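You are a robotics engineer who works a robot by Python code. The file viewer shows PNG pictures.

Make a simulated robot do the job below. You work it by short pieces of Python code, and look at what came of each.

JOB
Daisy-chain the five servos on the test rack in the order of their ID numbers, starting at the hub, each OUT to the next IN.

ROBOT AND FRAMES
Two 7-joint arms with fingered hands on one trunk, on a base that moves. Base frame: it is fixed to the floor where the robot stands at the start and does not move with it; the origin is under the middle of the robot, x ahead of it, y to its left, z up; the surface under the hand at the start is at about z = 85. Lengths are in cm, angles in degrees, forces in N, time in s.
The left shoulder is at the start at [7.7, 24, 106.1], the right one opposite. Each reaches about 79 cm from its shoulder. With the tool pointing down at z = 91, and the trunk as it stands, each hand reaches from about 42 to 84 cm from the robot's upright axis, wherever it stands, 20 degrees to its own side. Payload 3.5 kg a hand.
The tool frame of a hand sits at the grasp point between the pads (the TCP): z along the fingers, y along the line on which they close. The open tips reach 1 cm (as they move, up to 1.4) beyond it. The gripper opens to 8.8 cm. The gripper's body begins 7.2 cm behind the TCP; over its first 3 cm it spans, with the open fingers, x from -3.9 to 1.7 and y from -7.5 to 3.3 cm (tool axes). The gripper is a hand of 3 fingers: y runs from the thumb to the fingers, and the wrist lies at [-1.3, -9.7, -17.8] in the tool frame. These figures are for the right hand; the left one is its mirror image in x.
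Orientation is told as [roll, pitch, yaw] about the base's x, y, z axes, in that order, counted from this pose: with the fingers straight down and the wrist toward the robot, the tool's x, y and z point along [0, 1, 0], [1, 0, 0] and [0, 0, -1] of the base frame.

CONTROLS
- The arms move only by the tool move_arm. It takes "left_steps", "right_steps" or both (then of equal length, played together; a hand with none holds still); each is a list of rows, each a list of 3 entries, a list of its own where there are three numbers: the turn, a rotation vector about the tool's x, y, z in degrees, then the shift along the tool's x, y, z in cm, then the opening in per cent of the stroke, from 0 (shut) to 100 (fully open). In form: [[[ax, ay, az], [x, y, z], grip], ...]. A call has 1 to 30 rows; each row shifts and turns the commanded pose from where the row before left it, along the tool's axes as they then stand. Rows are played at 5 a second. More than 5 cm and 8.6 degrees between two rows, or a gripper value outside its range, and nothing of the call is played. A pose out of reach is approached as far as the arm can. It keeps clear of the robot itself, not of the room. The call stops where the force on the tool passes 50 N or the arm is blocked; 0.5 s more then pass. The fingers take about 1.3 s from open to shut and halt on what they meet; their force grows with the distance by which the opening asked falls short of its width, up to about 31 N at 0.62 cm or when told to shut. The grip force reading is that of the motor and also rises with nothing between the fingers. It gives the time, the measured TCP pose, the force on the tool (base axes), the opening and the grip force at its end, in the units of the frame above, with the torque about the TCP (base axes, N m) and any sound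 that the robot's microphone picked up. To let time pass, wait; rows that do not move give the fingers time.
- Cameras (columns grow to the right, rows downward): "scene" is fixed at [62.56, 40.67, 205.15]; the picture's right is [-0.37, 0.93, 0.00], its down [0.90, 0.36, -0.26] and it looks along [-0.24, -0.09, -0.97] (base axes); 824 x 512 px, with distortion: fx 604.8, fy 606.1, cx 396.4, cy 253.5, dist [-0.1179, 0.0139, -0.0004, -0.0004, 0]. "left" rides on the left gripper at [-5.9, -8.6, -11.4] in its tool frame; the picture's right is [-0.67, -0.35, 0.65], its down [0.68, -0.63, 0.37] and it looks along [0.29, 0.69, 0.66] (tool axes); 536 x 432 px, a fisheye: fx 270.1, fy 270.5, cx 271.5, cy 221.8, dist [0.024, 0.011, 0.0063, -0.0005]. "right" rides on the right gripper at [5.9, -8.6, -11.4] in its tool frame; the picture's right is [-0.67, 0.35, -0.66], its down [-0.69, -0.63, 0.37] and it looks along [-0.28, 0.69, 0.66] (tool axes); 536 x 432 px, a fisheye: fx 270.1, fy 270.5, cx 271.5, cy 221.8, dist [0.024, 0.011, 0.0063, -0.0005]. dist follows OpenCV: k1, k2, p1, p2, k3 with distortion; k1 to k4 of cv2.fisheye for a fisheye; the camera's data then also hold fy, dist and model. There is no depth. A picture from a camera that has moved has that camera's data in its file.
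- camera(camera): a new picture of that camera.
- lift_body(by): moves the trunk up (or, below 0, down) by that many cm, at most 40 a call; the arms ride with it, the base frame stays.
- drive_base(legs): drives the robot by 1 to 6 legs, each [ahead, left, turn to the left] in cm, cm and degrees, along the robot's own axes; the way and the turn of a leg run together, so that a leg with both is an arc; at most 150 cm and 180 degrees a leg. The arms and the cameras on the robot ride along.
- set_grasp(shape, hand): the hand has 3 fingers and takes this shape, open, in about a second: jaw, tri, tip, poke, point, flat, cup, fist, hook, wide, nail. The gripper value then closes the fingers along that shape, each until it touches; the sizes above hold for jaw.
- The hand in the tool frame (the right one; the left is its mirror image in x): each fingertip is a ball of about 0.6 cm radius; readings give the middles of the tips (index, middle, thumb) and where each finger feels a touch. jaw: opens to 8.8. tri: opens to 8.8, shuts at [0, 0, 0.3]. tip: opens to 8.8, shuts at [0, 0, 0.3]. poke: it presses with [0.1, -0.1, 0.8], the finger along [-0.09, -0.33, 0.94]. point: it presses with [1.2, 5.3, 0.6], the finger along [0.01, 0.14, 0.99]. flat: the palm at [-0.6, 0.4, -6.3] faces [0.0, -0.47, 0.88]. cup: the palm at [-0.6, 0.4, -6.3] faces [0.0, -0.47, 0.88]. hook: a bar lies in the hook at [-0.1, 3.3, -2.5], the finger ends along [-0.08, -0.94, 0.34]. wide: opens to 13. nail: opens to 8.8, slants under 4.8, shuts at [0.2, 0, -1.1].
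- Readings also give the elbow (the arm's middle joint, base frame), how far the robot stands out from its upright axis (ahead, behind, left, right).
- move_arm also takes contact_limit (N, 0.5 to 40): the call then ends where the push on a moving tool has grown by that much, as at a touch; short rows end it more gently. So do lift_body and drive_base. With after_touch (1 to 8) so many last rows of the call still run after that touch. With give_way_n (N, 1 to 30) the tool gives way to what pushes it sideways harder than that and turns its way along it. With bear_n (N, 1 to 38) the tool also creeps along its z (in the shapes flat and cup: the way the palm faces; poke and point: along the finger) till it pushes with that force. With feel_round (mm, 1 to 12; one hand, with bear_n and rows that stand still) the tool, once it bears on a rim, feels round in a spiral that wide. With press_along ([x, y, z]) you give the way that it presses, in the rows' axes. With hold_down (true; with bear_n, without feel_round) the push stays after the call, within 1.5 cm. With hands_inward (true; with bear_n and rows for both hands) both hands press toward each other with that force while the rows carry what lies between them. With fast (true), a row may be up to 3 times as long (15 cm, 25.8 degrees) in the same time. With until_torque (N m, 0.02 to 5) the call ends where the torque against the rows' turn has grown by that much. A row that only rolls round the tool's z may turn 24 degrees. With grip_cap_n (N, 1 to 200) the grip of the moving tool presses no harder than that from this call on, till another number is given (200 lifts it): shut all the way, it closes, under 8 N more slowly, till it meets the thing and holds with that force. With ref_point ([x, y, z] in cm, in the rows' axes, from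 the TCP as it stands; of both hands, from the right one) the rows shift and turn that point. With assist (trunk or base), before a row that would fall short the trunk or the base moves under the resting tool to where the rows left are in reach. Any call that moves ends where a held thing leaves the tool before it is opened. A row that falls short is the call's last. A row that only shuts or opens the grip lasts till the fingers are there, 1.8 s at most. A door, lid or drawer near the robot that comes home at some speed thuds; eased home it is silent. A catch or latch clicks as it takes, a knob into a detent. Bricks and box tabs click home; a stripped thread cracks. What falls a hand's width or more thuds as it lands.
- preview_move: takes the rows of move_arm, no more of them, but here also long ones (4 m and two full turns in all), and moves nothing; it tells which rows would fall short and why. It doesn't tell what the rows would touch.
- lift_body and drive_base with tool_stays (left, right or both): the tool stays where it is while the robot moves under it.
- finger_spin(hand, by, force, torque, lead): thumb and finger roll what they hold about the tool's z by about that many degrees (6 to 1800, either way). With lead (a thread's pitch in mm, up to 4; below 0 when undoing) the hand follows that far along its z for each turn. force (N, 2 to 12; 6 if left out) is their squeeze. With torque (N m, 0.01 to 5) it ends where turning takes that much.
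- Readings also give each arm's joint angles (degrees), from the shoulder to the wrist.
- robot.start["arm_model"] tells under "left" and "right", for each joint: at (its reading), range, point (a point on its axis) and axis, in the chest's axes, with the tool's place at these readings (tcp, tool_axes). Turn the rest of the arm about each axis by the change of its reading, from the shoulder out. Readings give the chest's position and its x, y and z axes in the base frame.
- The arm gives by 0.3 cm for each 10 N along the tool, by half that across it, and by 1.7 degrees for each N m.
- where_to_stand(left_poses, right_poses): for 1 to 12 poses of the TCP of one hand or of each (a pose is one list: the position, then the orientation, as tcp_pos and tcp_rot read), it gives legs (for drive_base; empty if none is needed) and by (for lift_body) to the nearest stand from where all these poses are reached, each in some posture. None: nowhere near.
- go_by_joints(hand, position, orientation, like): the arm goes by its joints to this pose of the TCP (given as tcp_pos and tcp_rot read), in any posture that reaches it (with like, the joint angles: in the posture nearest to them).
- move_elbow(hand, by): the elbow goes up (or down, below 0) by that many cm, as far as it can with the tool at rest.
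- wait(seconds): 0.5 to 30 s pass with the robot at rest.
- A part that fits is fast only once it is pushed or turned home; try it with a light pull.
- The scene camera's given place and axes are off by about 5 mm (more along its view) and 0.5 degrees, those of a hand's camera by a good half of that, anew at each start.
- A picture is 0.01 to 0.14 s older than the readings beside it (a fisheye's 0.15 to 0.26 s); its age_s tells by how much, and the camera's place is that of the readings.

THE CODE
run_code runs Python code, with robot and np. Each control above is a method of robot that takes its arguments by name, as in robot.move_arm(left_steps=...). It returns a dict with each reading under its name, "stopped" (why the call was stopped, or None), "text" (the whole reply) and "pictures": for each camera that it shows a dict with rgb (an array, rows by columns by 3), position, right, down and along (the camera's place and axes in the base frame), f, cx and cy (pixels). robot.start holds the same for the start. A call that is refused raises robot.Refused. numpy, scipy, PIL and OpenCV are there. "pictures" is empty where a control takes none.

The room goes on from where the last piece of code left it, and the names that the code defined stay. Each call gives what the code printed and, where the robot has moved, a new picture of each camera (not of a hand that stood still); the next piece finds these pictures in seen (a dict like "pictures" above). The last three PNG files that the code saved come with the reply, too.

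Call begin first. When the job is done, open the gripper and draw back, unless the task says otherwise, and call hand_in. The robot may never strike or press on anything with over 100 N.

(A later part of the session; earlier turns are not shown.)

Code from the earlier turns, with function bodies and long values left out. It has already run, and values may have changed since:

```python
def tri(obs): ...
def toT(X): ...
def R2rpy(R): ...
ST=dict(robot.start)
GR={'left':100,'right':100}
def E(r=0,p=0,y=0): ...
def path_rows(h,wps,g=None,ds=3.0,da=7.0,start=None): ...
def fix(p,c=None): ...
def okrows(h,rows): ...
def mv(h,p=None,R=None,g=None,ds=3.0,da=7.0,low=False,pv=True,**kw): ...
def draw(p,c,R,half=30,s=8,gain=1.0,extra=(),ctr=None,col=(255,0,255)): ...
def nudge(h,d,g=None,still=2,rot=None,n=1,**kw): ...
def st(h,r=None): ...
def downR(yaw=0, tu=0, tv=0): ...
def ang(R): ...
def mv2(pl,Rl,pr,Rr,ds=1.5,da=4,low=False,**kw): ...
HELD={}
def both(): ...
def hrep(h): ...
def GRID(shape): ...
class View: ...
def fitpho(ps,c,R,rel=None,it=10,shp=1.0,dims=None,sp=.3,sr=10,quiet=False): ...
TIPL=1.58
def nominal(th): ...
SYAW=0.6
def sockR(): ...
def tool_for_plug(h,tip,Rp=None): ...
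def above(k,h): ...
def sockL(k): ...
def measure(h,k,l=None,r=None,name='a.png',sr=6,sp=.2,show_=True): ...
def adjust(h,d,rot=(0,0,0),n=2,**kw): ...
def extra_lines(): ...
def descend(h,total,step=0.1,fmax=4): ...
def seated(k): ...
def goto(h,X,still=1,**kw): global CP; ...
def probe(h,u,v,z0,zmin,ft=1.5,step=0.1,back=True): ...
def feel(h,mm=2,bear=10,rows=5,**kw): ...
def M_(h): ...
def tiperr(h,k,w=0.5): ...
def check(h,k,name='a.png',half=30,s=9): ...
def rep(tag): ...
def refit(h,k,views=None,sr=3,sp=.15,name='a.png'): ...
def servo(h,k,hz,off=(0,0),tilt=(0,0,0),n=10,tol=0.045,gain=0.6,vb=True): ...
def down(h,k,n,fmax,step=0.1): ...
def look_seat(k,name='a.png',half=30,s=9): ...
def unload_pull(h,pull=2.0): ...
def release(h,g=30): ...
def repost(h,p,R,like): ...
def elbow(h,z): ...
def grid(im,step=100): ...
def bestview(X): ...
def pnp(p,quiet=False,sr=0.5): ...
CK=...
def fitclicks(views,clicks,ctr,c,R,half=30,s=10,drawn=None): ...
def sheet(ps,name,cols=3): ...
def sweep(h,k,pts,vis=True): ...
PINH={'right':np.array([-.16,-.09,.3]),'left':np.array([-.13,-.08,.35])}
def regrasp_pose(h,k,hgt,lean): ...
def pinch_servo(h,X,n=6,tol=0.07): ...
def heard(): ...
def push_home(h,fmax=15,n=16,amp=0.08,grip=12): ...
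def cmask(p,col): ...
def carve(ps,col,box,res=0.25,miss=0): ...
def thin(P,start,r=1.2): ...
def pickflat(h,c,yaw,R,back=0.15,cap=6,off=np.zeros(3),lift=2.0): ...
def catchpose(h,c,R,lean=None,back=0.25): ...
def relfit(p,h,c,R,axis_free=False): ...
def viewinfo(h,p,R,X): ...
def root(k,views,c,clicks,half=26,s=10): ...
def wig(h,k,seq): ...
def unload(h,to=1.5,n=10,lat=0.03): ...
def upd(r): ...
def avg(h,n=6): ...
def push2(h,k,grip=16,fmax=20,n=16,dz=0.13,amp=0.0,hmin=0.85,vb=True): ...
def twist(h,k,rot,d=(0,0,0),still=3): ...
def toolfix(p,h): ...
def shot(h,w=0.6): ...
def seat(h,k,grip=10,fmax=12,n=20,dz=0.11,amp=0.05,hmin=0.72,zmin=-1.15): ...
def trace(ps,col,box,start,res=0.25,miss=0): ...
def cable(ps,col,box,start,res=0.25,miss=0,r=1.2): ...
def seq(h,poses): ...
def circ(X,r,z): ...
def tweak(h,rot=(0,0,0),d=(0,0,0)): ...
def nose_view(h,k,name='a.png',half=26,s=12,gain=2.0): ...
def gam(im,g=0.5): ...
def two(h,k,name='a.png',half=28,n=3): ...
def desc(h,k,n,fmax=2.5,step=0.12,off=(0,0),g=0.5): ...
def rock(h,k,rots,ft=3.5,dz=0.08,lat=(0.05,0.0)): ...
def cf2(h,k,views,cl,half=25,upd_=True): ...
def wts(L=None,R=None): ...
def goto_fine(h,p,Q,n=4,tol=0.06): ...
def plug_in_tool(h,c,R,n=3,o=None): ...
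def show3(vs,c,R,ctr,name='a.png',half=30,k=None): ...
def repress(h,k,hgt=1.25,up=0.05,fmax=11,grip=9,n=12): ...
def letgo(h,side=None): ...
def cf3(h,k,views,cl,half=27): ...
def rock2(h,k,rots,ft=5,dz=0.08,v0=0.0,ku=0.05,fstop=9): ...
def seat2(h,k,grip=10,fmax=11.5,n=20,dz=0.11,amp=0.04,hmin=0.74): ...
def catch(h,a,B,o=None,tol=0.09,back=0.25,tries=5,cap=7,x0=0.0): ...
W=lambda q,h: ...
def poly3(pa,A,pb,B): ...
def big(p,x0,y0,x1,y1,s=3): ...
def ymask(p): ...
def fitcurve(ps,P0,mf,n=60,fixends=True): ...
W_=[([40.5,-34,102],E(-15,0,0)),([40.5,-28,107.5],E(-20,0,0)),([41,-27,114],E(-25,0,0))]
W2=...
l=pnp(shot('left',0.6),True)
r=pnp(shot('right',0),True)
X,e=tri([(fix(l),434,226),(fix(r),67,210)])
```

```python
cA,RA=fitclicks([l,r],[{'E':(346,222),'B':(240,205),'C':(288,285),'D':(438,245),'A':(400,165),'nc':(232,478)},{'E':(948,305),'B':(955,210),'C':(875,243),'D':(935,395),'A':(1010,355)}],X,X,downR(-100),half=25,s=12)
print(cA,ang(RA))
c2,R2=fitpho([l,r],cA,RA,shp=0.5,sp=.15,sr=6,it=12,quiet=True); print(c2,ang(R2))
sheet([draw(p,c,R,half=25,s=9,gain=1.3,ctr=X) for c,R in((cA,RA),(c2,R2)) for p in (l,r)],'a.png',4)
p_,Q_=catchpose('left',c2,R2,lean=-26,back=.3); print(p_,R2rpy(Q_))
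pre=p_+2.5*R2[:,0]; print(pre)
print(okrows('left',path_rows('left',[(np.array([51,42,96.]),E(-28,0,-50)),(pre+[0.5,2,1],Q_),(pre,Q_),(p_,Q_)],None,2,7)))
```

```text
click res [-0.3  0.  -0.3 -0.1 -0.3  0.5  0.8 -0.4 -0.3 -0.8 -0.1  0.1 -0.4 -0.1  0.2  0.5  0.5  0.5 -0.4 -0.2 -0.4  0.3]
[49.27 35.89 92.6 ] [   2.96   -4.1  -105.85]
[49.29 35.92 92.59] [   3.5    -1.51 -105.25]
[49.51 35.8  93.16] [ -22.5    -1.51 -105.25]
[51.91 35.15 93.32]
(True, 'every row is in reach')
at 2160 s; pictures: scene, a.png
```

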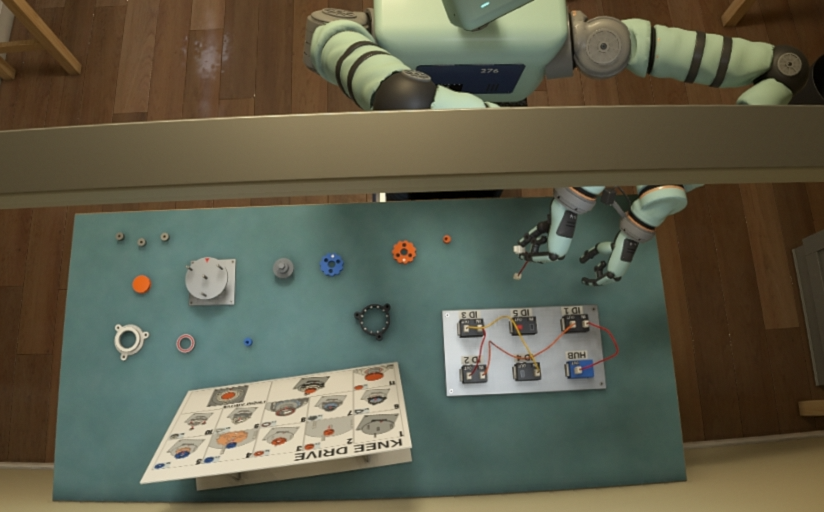

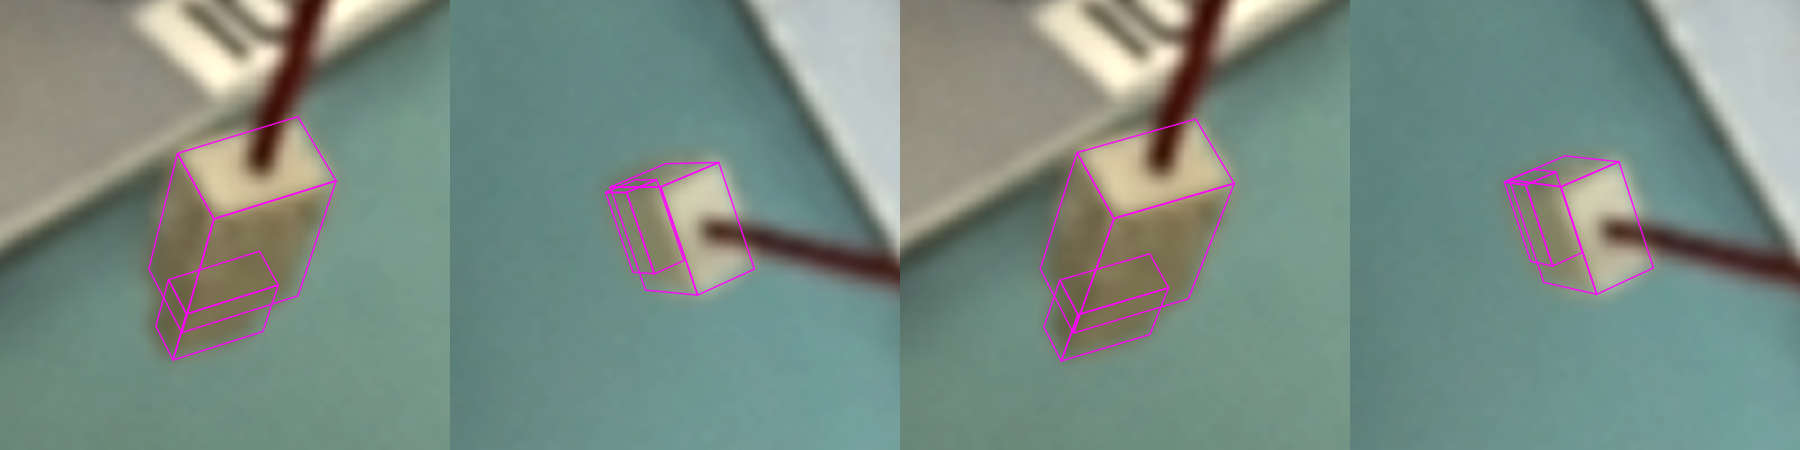

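```python
mv('left',[51,43,96.5],E(-28,0,-50),ds=2)
mv('left',pre+[0.5,2,1.5],Q_,ds=1.5,da=6)
mv('left',pre,Q_,ds=1)
print(ST['left_joint angles'],toT(ST['left_elbow']))
upd(robot.wait(seconds=2))
l2=pnp(shot('left',0.6),True); r2=pnp(shot('right',0),True)
c3,R3=fitpho([l,r2,l2],c2,R2,shp=0.5,sp=.3,sr=6,it=14,quiet=False); print(c3,ang(R3))
sheet([draw(p,c3,R3,half=30,s=9,gain=1.3) for p in (l,r2,l2)],'a.png',3)
```

```text
[79.9, 45.6, -68.7, 78.5, 157.0, -98.4, -23.8] [ 40.7   62.02 111.67]
shifts [-0.5  0.2  0.1 -0.1 -0.1 -0.4] 
[49.26 35.89 92.59] [   1.67   -0.89 -102.92]
at 2169 s; pictures: scene, left, a.png
```

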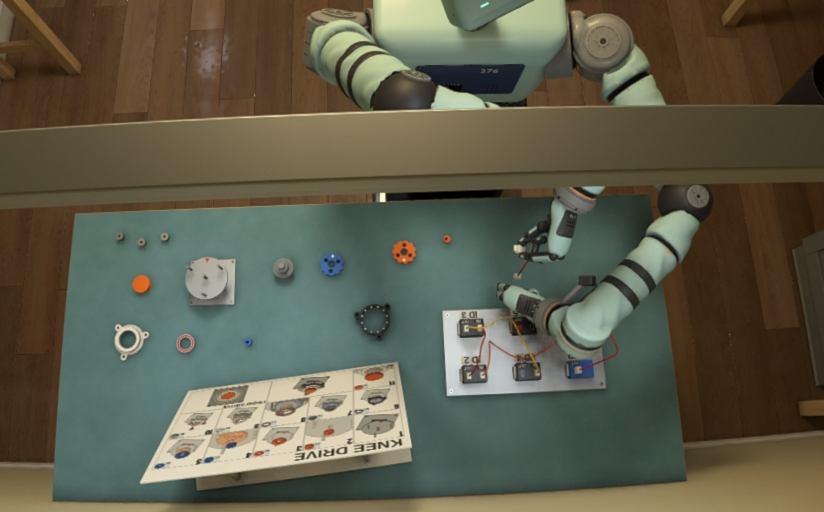

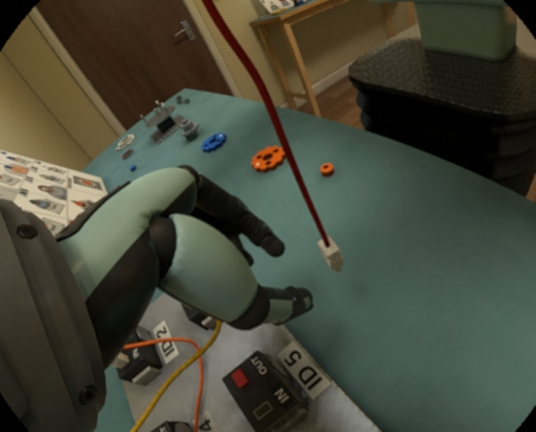

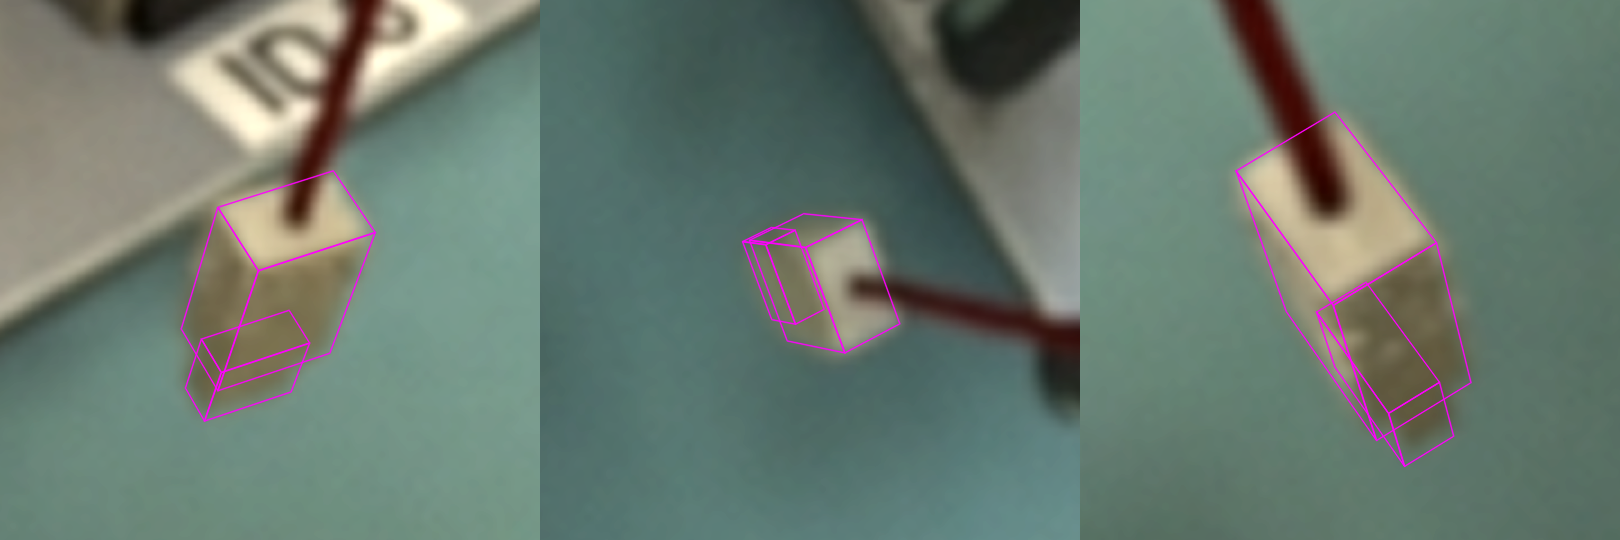

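```python
p_,Q_=catchpose('left',c3,R3,lean=-26,back=.22); p_=p_-0.08*R3[:,0]
mv('left',p_,Q_,ds=0.5)
goto_fine('left',p_,Q_,n=2,tol=0.08)
upd(robot.wait(seconds=2))
ok,a,B=catch('left',c3,R3,'right',back=.2,tol=.06,x0=-0.08)
l3=pnp(shot('left',0.6),True); r3=shot('right',0)
sheet([draw(p,a,B,half=40,s=7,gain=1.3) for p in (l3,r3)],'a.png',2)
```

```text
pnp left ['Ti5', 'To5'] [ 0.   -0.11  0.01 -0.01 -0.   -0.01] rms 0.03
err [ 0.16 -0.02 -0.02]
pnp left ['Ti5', 'To5'] [ 0.06  0.09 -0.04  0.01  0.    0.02] rms 0.08
err [ 0.05 -0.   -0.01]
pnp left ['Ti5', 'To5'] [ 0.06  0.09 -0.04  0.01  0.    0.02] rms 0.08
pinch in plug [ 0.05 -0.05 -0.12] [   3.1    -1.29 -101.89]
pnp left ['Ti5', 'To5'] [ 0.06  0.09 -0.04  0.01  0.    0.02] rms 0.08
pinch in plug [ 0.05 -0.05 -0.13] [   3.17   -1.34 -102.08]
pnp left ['Ti5', 'To5'] [ 0.19 -0.1   0.02 -0.01 -0.01 -0.01] rms 0.05
pinch in plug [-0.11  0.07 -0.29] [   4.02   -1.4  -102.65]
pnp left ['Ti5', 'To5'] [ 0.18 -0.1   0.02 -0.01 -0.01 -0.01] rms 0.04
pinch in plug [-0.11  0.07 -0.27] [   3.52   -1.44 -102.54]
[49.19 35.74 93.16] [ -24.3   -0.6 -103.2] F [-0.22 -0.05 -0.03] open 0.48 g 7.1 tips [-0.08  0.77  0.35  0.06 -0.98  0.35] ['left_touch: [[-0.02, 0.46, 0.36], -, [0.07, -0.71, 0.27]]', 'right_touch: [[0.07, 0.64, 0.36], -, [-0.02, -0.71, 0.29]]']
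at 2180 s; pictures: scene, left, a.png
```

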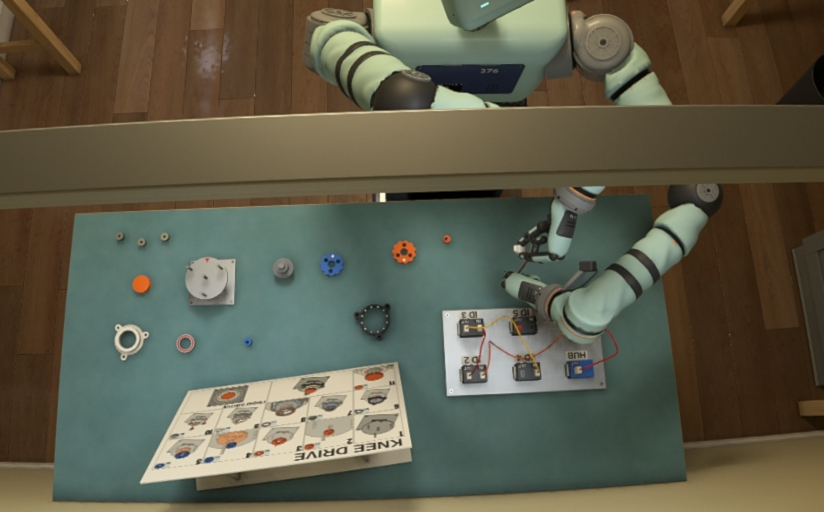

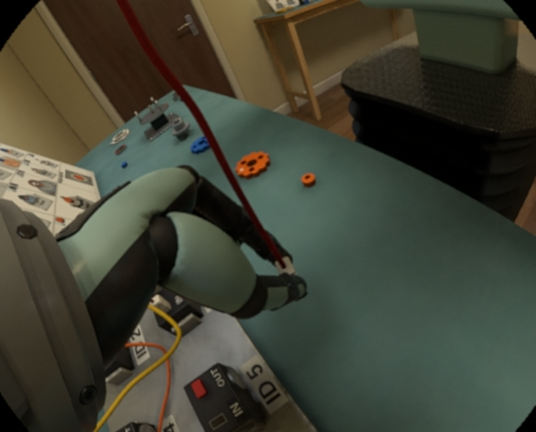

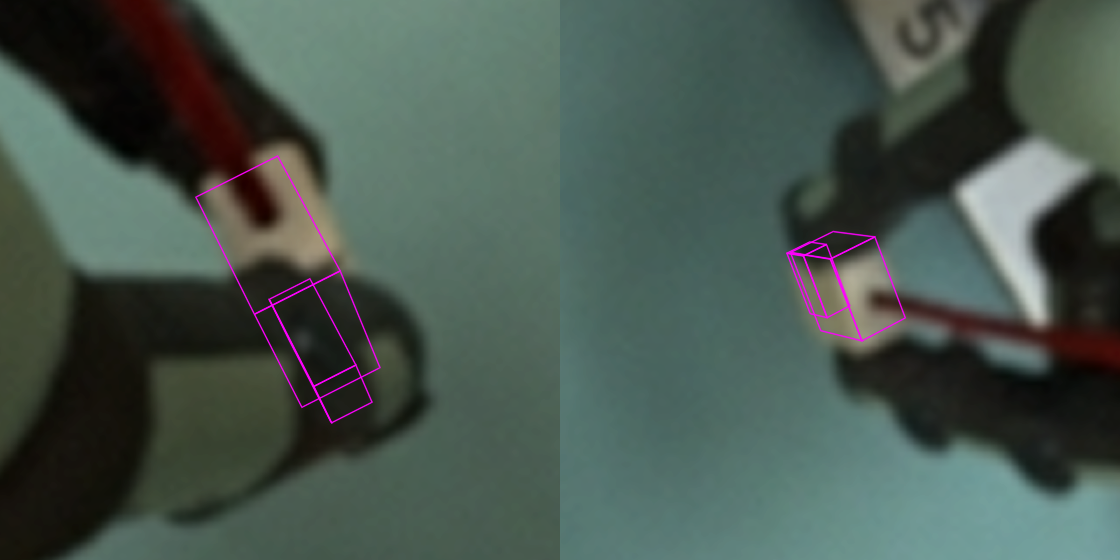

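```python
q=pnp(shot('left',0.5),True); t,Q=toolfix(q,'left'); HELD['left']=(Q.T@(a+B@[0,0.1,0]-t),Q.T@B); hrep('left')
mv2([49,38,96],E(-25,0,-60),[49,30,111],E(-25,0,0))
mv2([49,42,100],E(-20,0,-20),[49,27,105],E(0,0,0))
mv2([49,44,106],E(5,0,0),[49,28,98],E(25,0,0))
print(ST['left_joint angles'],ST['right_joint angles'],toT(ST['left_elbow']),toT(ST['right_elbow'])); st('left'); st('right')
```

```text
left c [ 0.18 -0.02  0.6 ] nose [0.47 0.01 0.88] wide [ 0.01  1.   -0.02] tip [0.91 0.   1.99] tool rpy for plug down [-27.87   0.76  -0.73]
[107.4, 77.4, -80.0, 136.6, 102.4, -98.7, 114.6] [94.4, 47.7, -81.6, 129.0, 68.9, -83.2, 145.1] [ 31.52  71.27 127.29] [ 41.15  -8.69 118.54]
[ 48.92  44.03 106.13] [5.  0.2 0.3] F [-0.59  0.15  0.4 ] open 0.42 g 7.2 tips [-0.12  0.9   0.45 -0.11 -1.11  0.18] ['left_touch: [[-0.11, 0.48, 0.4], -, [-0.08, -0.72, 0.3]]', 'right_touch: [[0.16, 0.66, 0.41], -, [0.11, -0.48, 0.27]]']
[48.9  27.95 98.04] [25.1  0.2  0.1] F [-0.8   0.68 -0.3 ] open 0.34 g 6.2 tips [ 0.13  0.88  0.42  0.02 -0.97  0.32] ['left_touch: [[-0.11, 0.48, 0.4], -, [-0.08, -0.72, 0.3]]', 'right_touch: [[0.16, 0.66, 0.41], -, [0.11, -0.48, 0.27]]']
at 2188 s; pictures: scene, right, left
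```

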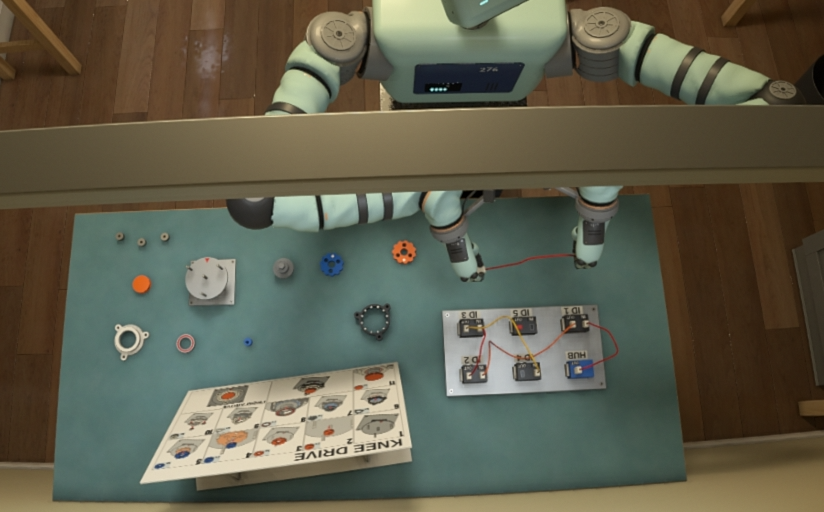

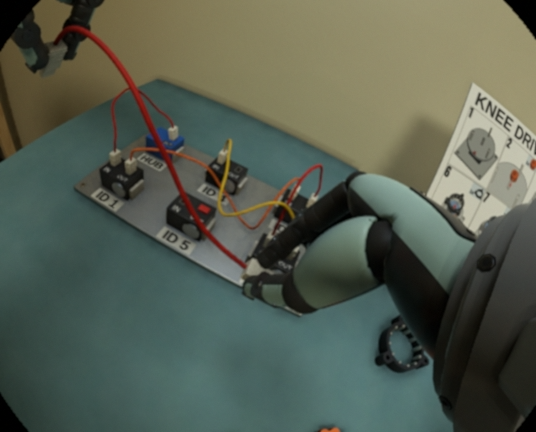

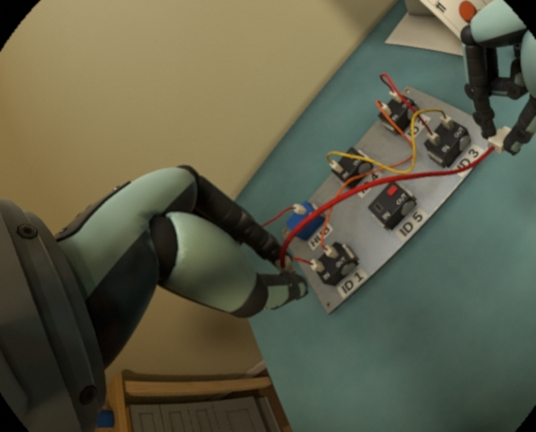

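```python
import inspect
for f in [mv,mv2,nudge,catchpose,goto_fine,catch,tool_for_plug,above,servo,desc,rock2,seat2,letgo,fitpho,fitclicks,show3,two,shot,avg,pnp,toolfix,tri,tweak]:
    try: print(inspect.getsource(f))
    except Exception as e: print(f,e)
st()
```

```text
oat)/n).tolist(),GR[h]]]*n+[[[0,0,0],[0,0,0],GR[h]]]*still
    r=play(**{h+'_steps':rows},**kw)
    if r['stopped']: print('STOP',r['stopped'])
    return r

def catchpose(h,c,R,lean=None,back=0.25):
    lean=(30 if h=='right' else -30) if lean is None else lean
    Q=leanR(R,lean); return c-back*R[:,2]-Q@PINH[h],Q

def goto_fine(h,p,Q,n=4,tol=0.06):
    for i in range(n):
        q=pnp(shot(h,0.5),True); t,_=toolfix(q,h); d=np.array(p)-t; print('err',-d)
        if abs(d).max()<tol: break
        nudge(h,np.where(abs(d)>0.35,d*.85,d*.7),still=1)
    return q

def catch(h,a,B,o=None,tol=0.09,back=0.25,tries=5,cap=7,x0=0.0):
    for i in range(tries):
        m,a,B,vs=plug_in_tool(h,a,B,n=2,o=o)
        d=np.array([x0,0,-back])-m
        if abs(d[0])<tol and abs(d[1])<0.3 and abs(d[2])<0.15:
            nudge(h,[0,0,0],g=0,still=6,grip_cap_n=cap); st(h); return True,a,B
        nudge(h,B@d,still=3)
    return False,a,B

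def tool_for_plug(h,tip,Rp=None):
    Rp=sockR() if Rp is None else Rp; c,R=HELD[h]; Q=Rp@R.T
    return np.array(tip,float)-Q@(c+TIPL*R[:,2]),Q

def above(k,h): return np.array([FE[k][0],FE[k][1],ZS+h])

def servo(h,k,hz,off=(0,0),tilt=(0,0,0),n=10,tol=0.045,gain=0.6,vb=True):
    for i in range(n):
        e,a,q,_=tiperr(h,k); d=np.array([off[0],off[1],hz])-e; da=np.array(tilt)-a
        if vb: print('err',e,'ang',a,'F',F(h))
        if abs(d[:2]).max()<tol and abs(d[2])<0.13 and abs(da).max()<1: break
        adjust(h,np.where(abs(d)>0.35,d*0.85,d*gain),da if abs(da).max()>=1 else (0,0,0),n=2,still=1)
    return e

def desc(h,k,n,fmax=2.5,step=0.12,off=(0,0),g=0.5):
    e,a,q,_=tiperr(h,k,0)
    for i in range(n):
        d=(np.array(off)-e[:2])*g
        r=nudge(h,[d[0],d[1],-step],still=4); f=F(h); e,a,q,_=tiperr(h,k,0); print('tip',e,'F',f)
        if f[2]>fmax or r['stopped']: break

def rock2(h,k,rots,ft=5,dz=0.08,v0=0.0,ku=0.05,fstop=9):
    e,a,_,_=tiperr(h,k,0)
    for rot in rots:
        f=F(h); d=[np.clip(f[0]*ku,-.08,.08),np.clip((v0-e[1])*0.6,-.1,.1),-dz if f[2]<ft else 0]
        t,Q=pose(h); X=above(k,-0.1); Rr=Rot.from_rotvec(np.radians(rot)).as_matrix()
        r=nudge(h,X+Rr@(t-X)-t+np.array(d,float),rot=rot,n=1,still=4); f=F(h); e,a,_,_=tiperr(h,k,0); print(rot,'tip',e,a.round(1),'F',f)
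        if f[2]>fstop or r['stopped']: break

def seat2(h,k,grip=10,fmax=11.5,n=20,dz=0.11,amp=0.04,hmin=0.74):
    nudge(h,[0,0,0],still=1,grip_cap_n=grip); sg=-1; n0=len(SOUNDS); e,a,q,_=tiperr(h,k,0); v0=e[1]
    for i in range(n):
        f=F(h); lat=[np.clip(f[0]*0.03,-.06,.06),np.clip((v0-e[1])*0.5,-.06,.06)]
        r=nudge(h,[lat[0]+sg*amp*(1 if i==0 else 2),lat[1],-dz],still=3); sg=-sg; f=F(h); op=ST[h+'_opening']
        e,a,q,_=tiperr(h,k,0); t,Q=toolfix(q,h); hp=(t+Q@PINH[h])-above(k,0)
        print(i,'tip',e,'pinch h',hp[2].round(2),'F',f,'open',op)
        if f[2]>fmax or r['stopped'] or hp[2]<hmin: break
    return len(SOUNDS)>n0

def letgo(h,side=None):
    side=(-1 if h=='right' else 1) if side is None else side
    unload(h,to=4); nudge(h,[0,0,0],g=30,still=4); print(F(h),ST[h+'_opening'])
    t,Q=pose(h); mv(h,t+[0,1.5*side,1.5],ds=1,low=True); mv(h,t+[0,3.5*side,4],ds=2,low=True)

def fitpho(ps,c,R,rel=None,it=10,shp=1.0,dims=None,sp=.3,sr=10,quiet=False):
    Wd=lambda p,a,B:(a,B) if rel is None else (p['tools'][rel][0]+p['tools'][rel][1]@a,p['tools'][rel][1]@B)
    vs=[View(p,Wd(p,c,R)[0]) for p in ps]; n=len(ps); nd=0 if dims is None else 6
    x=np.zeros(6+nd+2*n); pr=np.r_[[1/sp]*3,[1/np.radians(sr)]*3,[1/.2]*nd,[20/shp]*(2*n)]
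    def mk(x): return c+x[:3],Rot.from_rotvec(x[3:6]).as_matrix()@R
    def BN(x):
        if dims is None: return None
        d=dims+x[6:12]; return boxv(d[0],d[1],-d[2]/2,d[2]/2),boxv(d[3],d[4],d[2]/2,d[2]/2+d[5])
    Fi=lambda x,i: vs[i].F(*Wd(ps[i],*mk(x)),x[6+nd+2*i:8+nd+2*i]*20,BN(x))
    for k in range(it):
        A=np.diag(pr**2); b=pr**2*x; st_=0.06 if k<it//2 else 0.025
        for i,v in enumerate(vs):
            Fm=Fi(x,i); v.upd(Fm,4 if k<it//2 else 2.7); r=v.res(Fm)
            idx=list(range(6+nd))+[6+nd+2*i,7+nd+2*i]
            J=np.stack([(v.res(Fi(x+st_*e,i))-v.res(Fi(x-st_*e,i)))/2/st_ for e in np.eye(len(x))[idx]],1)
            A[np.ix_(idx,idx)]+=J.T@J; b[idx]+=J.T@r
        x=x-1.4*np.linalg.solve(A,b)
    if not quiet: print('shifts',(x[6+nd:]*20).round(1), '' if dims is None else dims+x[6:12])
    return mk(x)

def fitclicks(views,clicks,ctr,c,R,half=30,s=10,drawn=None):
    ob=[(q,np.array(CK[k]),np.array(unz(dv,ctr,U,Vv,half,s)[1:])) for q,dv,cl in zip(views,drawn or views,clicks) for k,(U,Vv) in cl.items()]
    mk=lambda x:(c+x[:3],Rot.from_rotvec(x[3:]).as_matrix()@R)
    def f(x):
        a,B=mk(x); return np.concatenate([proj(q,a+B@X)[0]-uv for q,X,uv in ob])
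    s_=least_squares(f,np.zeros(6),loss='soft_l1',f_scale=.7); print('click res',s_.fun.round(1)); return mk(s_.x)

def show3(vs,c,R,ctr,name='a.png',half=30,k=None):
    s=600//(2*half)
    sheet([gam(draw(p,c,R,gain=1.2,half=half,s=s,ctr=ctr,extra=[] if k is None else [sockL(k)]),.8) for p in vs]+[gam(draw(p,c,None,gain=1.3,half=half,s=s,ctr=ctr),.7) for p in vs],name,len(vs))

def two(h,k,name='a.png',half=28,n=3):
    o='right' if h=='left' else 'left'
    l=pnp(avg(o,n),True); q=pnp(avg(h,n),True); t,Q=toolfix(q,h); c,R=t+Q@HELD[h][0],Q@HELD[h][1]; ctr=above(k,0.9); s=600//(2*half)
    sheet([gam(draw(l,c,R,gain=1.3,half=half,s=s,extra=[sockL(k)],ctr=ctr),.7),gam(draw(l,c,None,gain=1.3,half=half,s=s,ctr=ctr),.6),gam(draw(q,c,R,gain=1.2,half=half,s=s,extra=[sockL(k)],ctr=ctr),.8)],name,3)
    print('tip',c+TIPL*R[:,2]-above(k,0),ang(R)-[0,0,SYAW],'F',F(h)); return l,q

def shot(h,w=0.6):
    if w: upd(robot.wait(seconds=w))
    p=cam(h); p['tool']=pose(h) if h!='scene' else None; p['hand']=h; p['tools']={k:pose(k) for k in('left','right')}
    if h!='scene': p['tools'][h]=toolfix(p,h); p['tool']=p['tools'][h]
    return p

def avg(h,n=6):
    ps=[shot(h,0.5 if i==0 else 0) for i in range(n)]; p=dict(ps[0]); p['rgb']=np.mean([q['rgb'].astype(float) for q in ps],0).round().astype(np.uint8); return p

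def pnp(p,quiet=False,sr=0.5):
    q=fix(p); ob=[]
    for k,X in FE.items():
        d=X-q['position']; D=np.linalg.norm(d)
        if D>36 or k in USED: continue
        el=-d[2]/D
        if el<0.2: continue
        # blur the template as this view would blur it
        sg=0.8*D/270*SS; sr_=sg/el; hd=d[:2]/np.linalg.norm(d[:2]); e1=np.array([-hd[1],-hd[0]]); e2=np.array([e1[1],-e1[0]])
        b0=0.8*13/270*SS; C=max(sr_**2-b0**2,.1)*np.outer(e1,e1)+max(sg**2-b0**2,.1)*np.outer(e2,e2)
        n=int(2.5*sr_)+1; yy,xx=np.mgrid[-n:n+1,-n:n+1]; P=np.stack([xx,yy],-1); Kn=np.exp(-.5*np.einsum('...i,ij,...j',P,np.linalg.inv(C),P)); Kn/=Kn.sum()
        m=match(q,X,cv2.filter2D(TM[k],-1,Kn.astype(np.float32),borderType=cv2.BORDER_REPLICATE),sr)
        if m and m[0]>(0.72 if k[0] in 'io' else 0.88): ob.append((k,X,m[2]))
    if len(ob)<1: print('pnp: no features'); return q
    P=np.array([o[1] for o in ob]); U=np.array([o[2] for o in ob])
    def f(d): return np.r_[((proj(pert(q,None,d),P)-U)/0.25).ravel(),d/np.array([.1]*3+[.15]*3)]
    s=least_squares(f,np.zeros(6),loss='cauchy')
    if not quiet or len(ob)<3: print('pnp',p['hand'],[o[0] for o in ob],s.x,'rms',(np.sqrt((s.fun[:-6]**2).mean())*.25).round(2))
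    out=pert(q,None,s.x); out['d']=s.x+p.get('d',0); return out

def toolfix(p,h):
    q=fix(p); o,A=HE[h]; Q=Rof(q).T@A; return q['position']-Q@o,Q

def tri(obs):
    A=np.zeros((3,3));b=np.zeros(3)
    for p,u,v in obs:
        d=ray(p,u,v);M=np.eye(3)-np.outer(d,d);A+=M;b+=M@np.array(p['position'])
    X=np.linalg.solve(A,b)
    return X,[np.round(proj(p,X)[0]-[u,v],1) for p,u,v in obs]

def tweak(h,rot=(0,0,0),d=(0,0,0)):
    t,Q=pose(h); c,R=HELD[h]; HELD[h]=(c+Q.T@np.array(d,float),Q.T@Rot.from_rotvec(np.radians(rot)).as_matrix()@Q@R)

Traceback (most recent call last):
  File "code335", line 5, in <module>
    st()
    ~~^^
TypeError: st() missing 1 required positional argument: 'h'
at 2188 s; pictures: none, as the robot has not moved
```

```python
st('left');st('right');print(GR,PINH,TIPL,SYAW)
sc=shot('scene',0);l=shot('left',0);r=shot('right',0)
from PIL import Image
Image.fromarray(np.hstack([l['rgb'],r['rgb']])).save('a.png');Image.fromarray(sc['rgb']).save('b.png')
```

```text
[ 48.92  44.03 106.13] [5.  0.2 0.3] F [-0.59  0.15  0.4 ] open 0.42 g 7.2 tips [-0.12  0.9   0.45 -0.11 -1.11  0.18] ['left_touch: [[-0.11, 0.48, 0.4], -, [-0.08, -0.72, 0.3]]', 'right_touch: [[0.16, 0.66, 0.41], -, [0.11, -0.48, 0.27]]']
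[48.9  27.95 98.04] [25.1  0.2  0.1] F [-0.8   0.68 -0.3 ] open 0.34 g 6.2 tips [ 0.13  0.88  0.42  0.02 -0.97  0.32] ['left_touch: [[-0.11, 0.48, 0.4], -, [-0.08, -0.72, 0.3]]', 'right_touch: [[0.16, 0.66, 0.41], -, [0.11, -0.48, 0.27]]']
{'left': 0, 'right': 0} {'right': array([-0.12, -0.09,  0.32]), 'left': array([-0.13, -0.08,  0.35])} 1.58 0.6
at 2188 s; pictures: a.png, b.png
```

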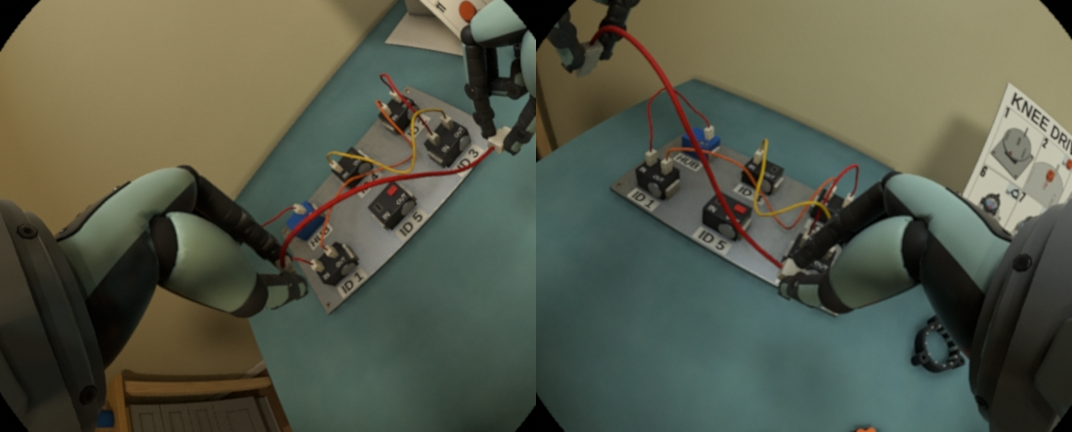

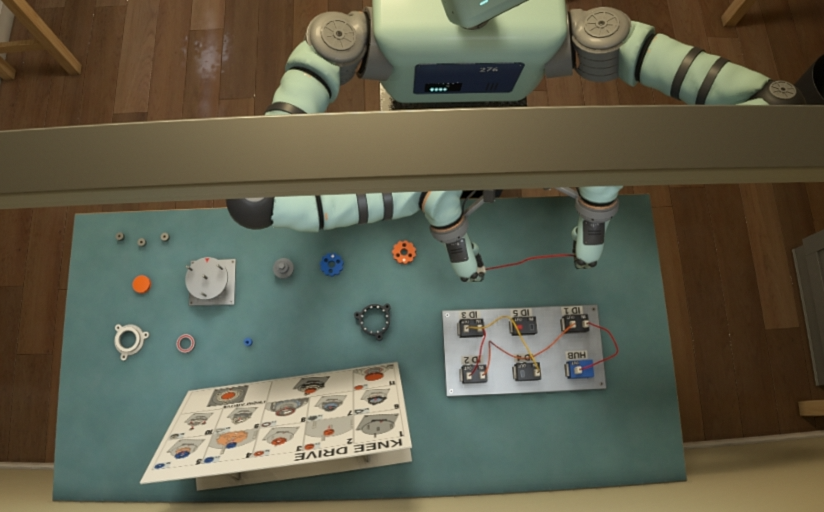

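```python
mv2([49,43,110],E(35,0,0),[49,33,95],E(35,0,0)); st('left'); st('right')
l=shot('left',0.5);r=shot('right',0)
Image.fromarray(np.hstack([l['rgb'],r['rgb']])).save('a.png')
```

```text
[ 48.85  42.92 109.96] [35.   0.   0.1] F [-0.29  0.34 -0.2 ] open 0.76 g 6.5 tips [-0.12  0.9   0.45 -0.06 -1.14  0.23] ['left_touch: [[-0.14, 0.5, 0.3], -, [-0.01, -0.7, 0.25]]', 'right_touch: [[0.07, 0.6, 0.39], -, [0.09, -0.61, 0.28]]']
[48.87 33.02 94.93] [35.2  0.2 -0.3] F [-0.11  0.49 -0.3 ] open 0.35 g 6.1 tips [ 0.13  0.88  0.42  0.02 -0.97  0.36] ['left_touch: [[-0.14, 0.5, 0.3], -, [-0.01, -0.7, 0.25]]', 'right_touch: [[0.07, 0.6, 0.39], -, [0.09, -0.61, 0.28]]']
at 2191 s; pictures: scene, right, left, a.png
```

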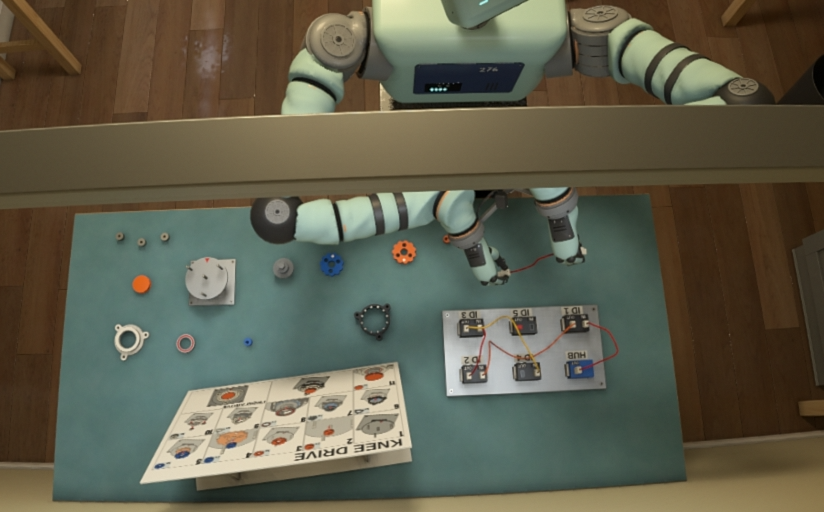

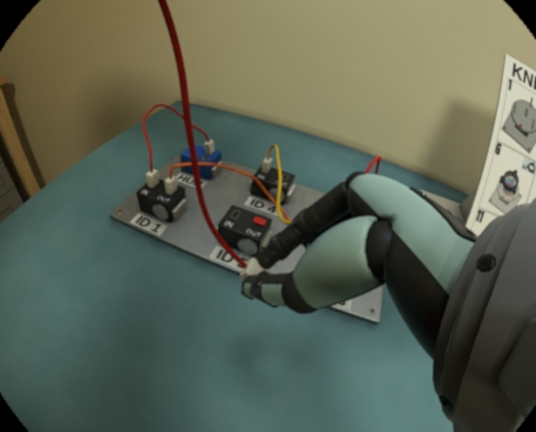

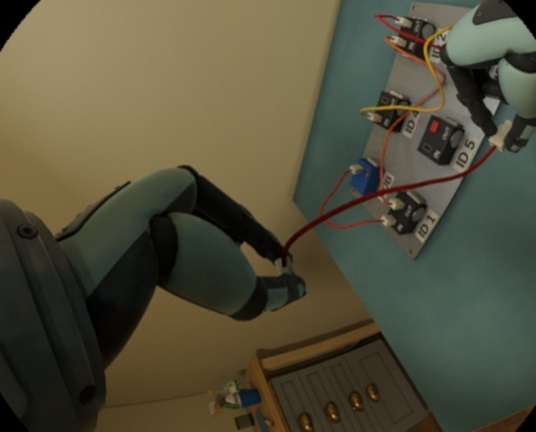

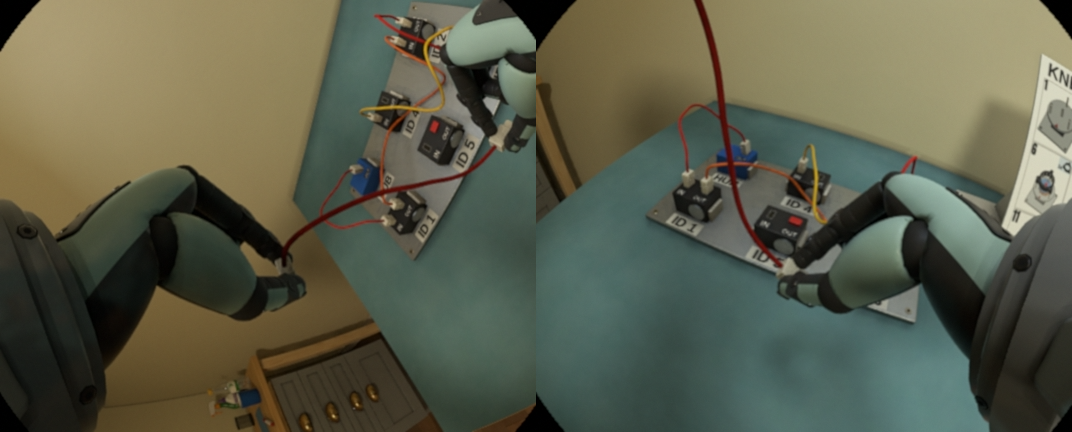

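```python
nudge('right',[0,0,0],g=32,still=4); st('right')
mv('right',[49,30.5,94],E(30,0,0),ds=1.5); upd(robot.wait(seconds=4)); st('right'); st('left')
l=shot('left',0.5);r=shot('right',0)
Image.fromarray(np.hstack([l['rgb'],r['rgb']])).save('a.png')
```

```text
[48.86 33.02 94.94] [35.   0.1 -0.3] F [ 0.01 -0.04 -0.12] open 3.03 g 0.0 tips [-0.01  1.96  0.28  0.   -2.12  0.19] ['left_touch: [[-0.09, 0.46, 0.4], -, [-0.08, -0.74, 0.29]]']
[49.01 30.37 94.06] [30.4  0.   0.1] F [-0.08  0.01 -0.1 ] open 3.03 g 0.1 tips [-0.01  1.96  0.28  0.   -2.12  0.19] ['left_touch: [[-0.12, 0.49, 0.31], -, [0.01, -0.71, 0.25]]']
[ 48.84  42.92 109.97] [35.  0.  0.] F [ 0.02  0.08 -0.13] open 0.63 g 7.2 tips [-0.09  0.81  0.42 -0.02 -1.08  0.23] ['left_touch: [[-0.12, 0.49, 0.31], -, [0.01, -0.71, 0.25]]']
at 2199 s; pictures: scene, right, a.png
```

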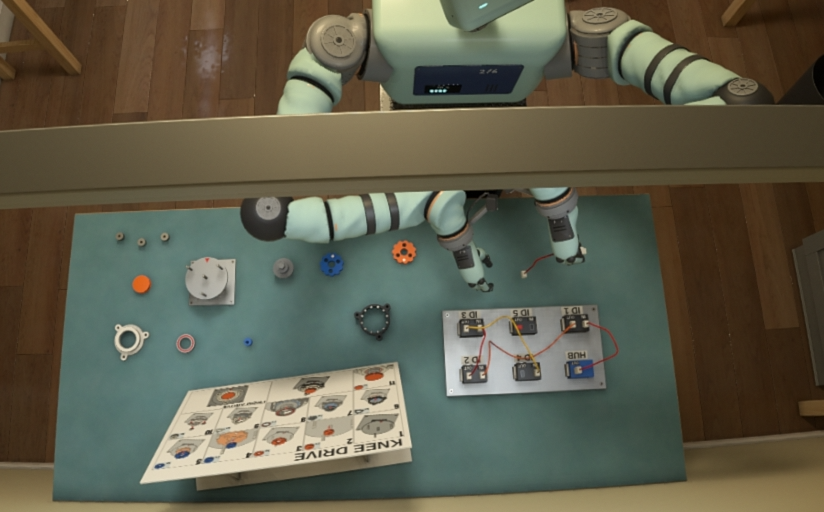

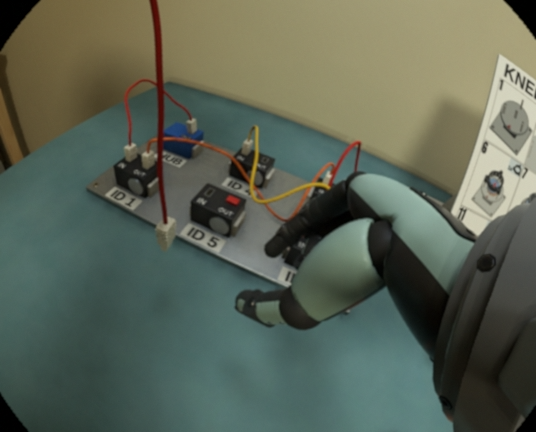

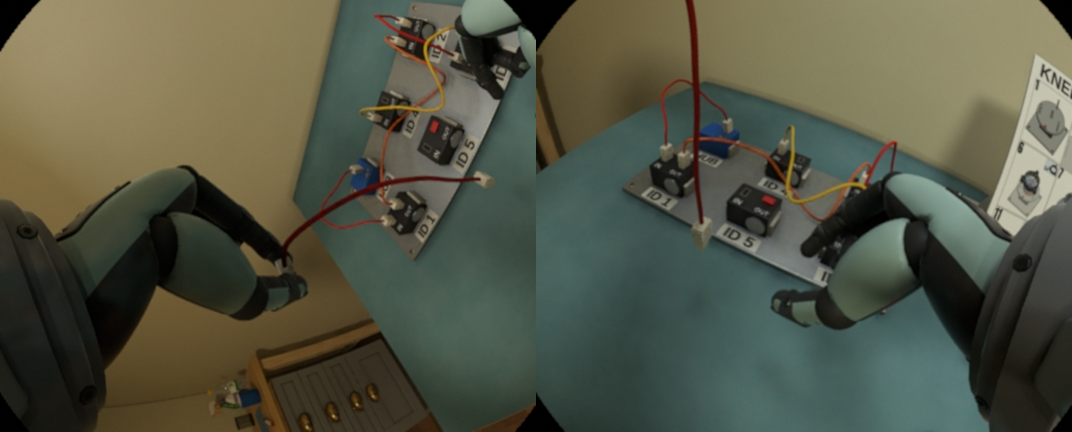

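```python
r=pnp(avg('right',3)); l=pnp(avg('left',3)); sc=avg('scene',3)
X,res=tri([(r,165,233),(l,484,180)]); print(X,res)
X2,res=tri([(r,165,233),(l,484,180),(fix(sc),524,274)]); print(X2,res)
print(CK)
cg=X; Rg=downR(0)
show3([r,l,fix(sc)],cg,Rg,cg)
```

```text
pnp right ['i5', 'L1', 'L5', 'Ti1', 'To1', 'Ti4', 'Ti5', 'To5'] [-0.04 -0.14  0.04  0.02 -0.02 -0.06] rms 0.13
pnp left ['i5', 'L5', 'To1', 'Ti5', 'To5'] [ 0.1   0.03  0.07 -0.01 -0.08  0.09] rms 0.07
[48.98 37.09 93.12] [array([-0.2,  0.1]), array([-0. , -0.2])]
[49.   37.23 93.08] [array([-1.8, -0.6]), array([-0.8,  1.1]), array([-1.2,  0.3])]
{'A': (0.36, 0.6, -0.84), 'B': (0.36, -0.6, -0.84), 'C': (-0.36, -0.6, -0.84), 'D': (-0.36, 0.6, -0.84), 'E': (0, 0, -0.84), 'a': (0.36, 0.6, 0.84), 'b': (0.36, -0.6, 0.84), 'c': (-0.36, -0.6, 0.84), 'd': (-0.36, 0.6, 0.84), 'na': (0.195, 0.475, 1.58), 'nb': (0.195, -0.475, 1.58), 'nc': (-0.195, -0.475, 1.58), 'nd': (-0.195, 0.475, 1.58)}
at 2200 s; pictures: scene, a.png
```

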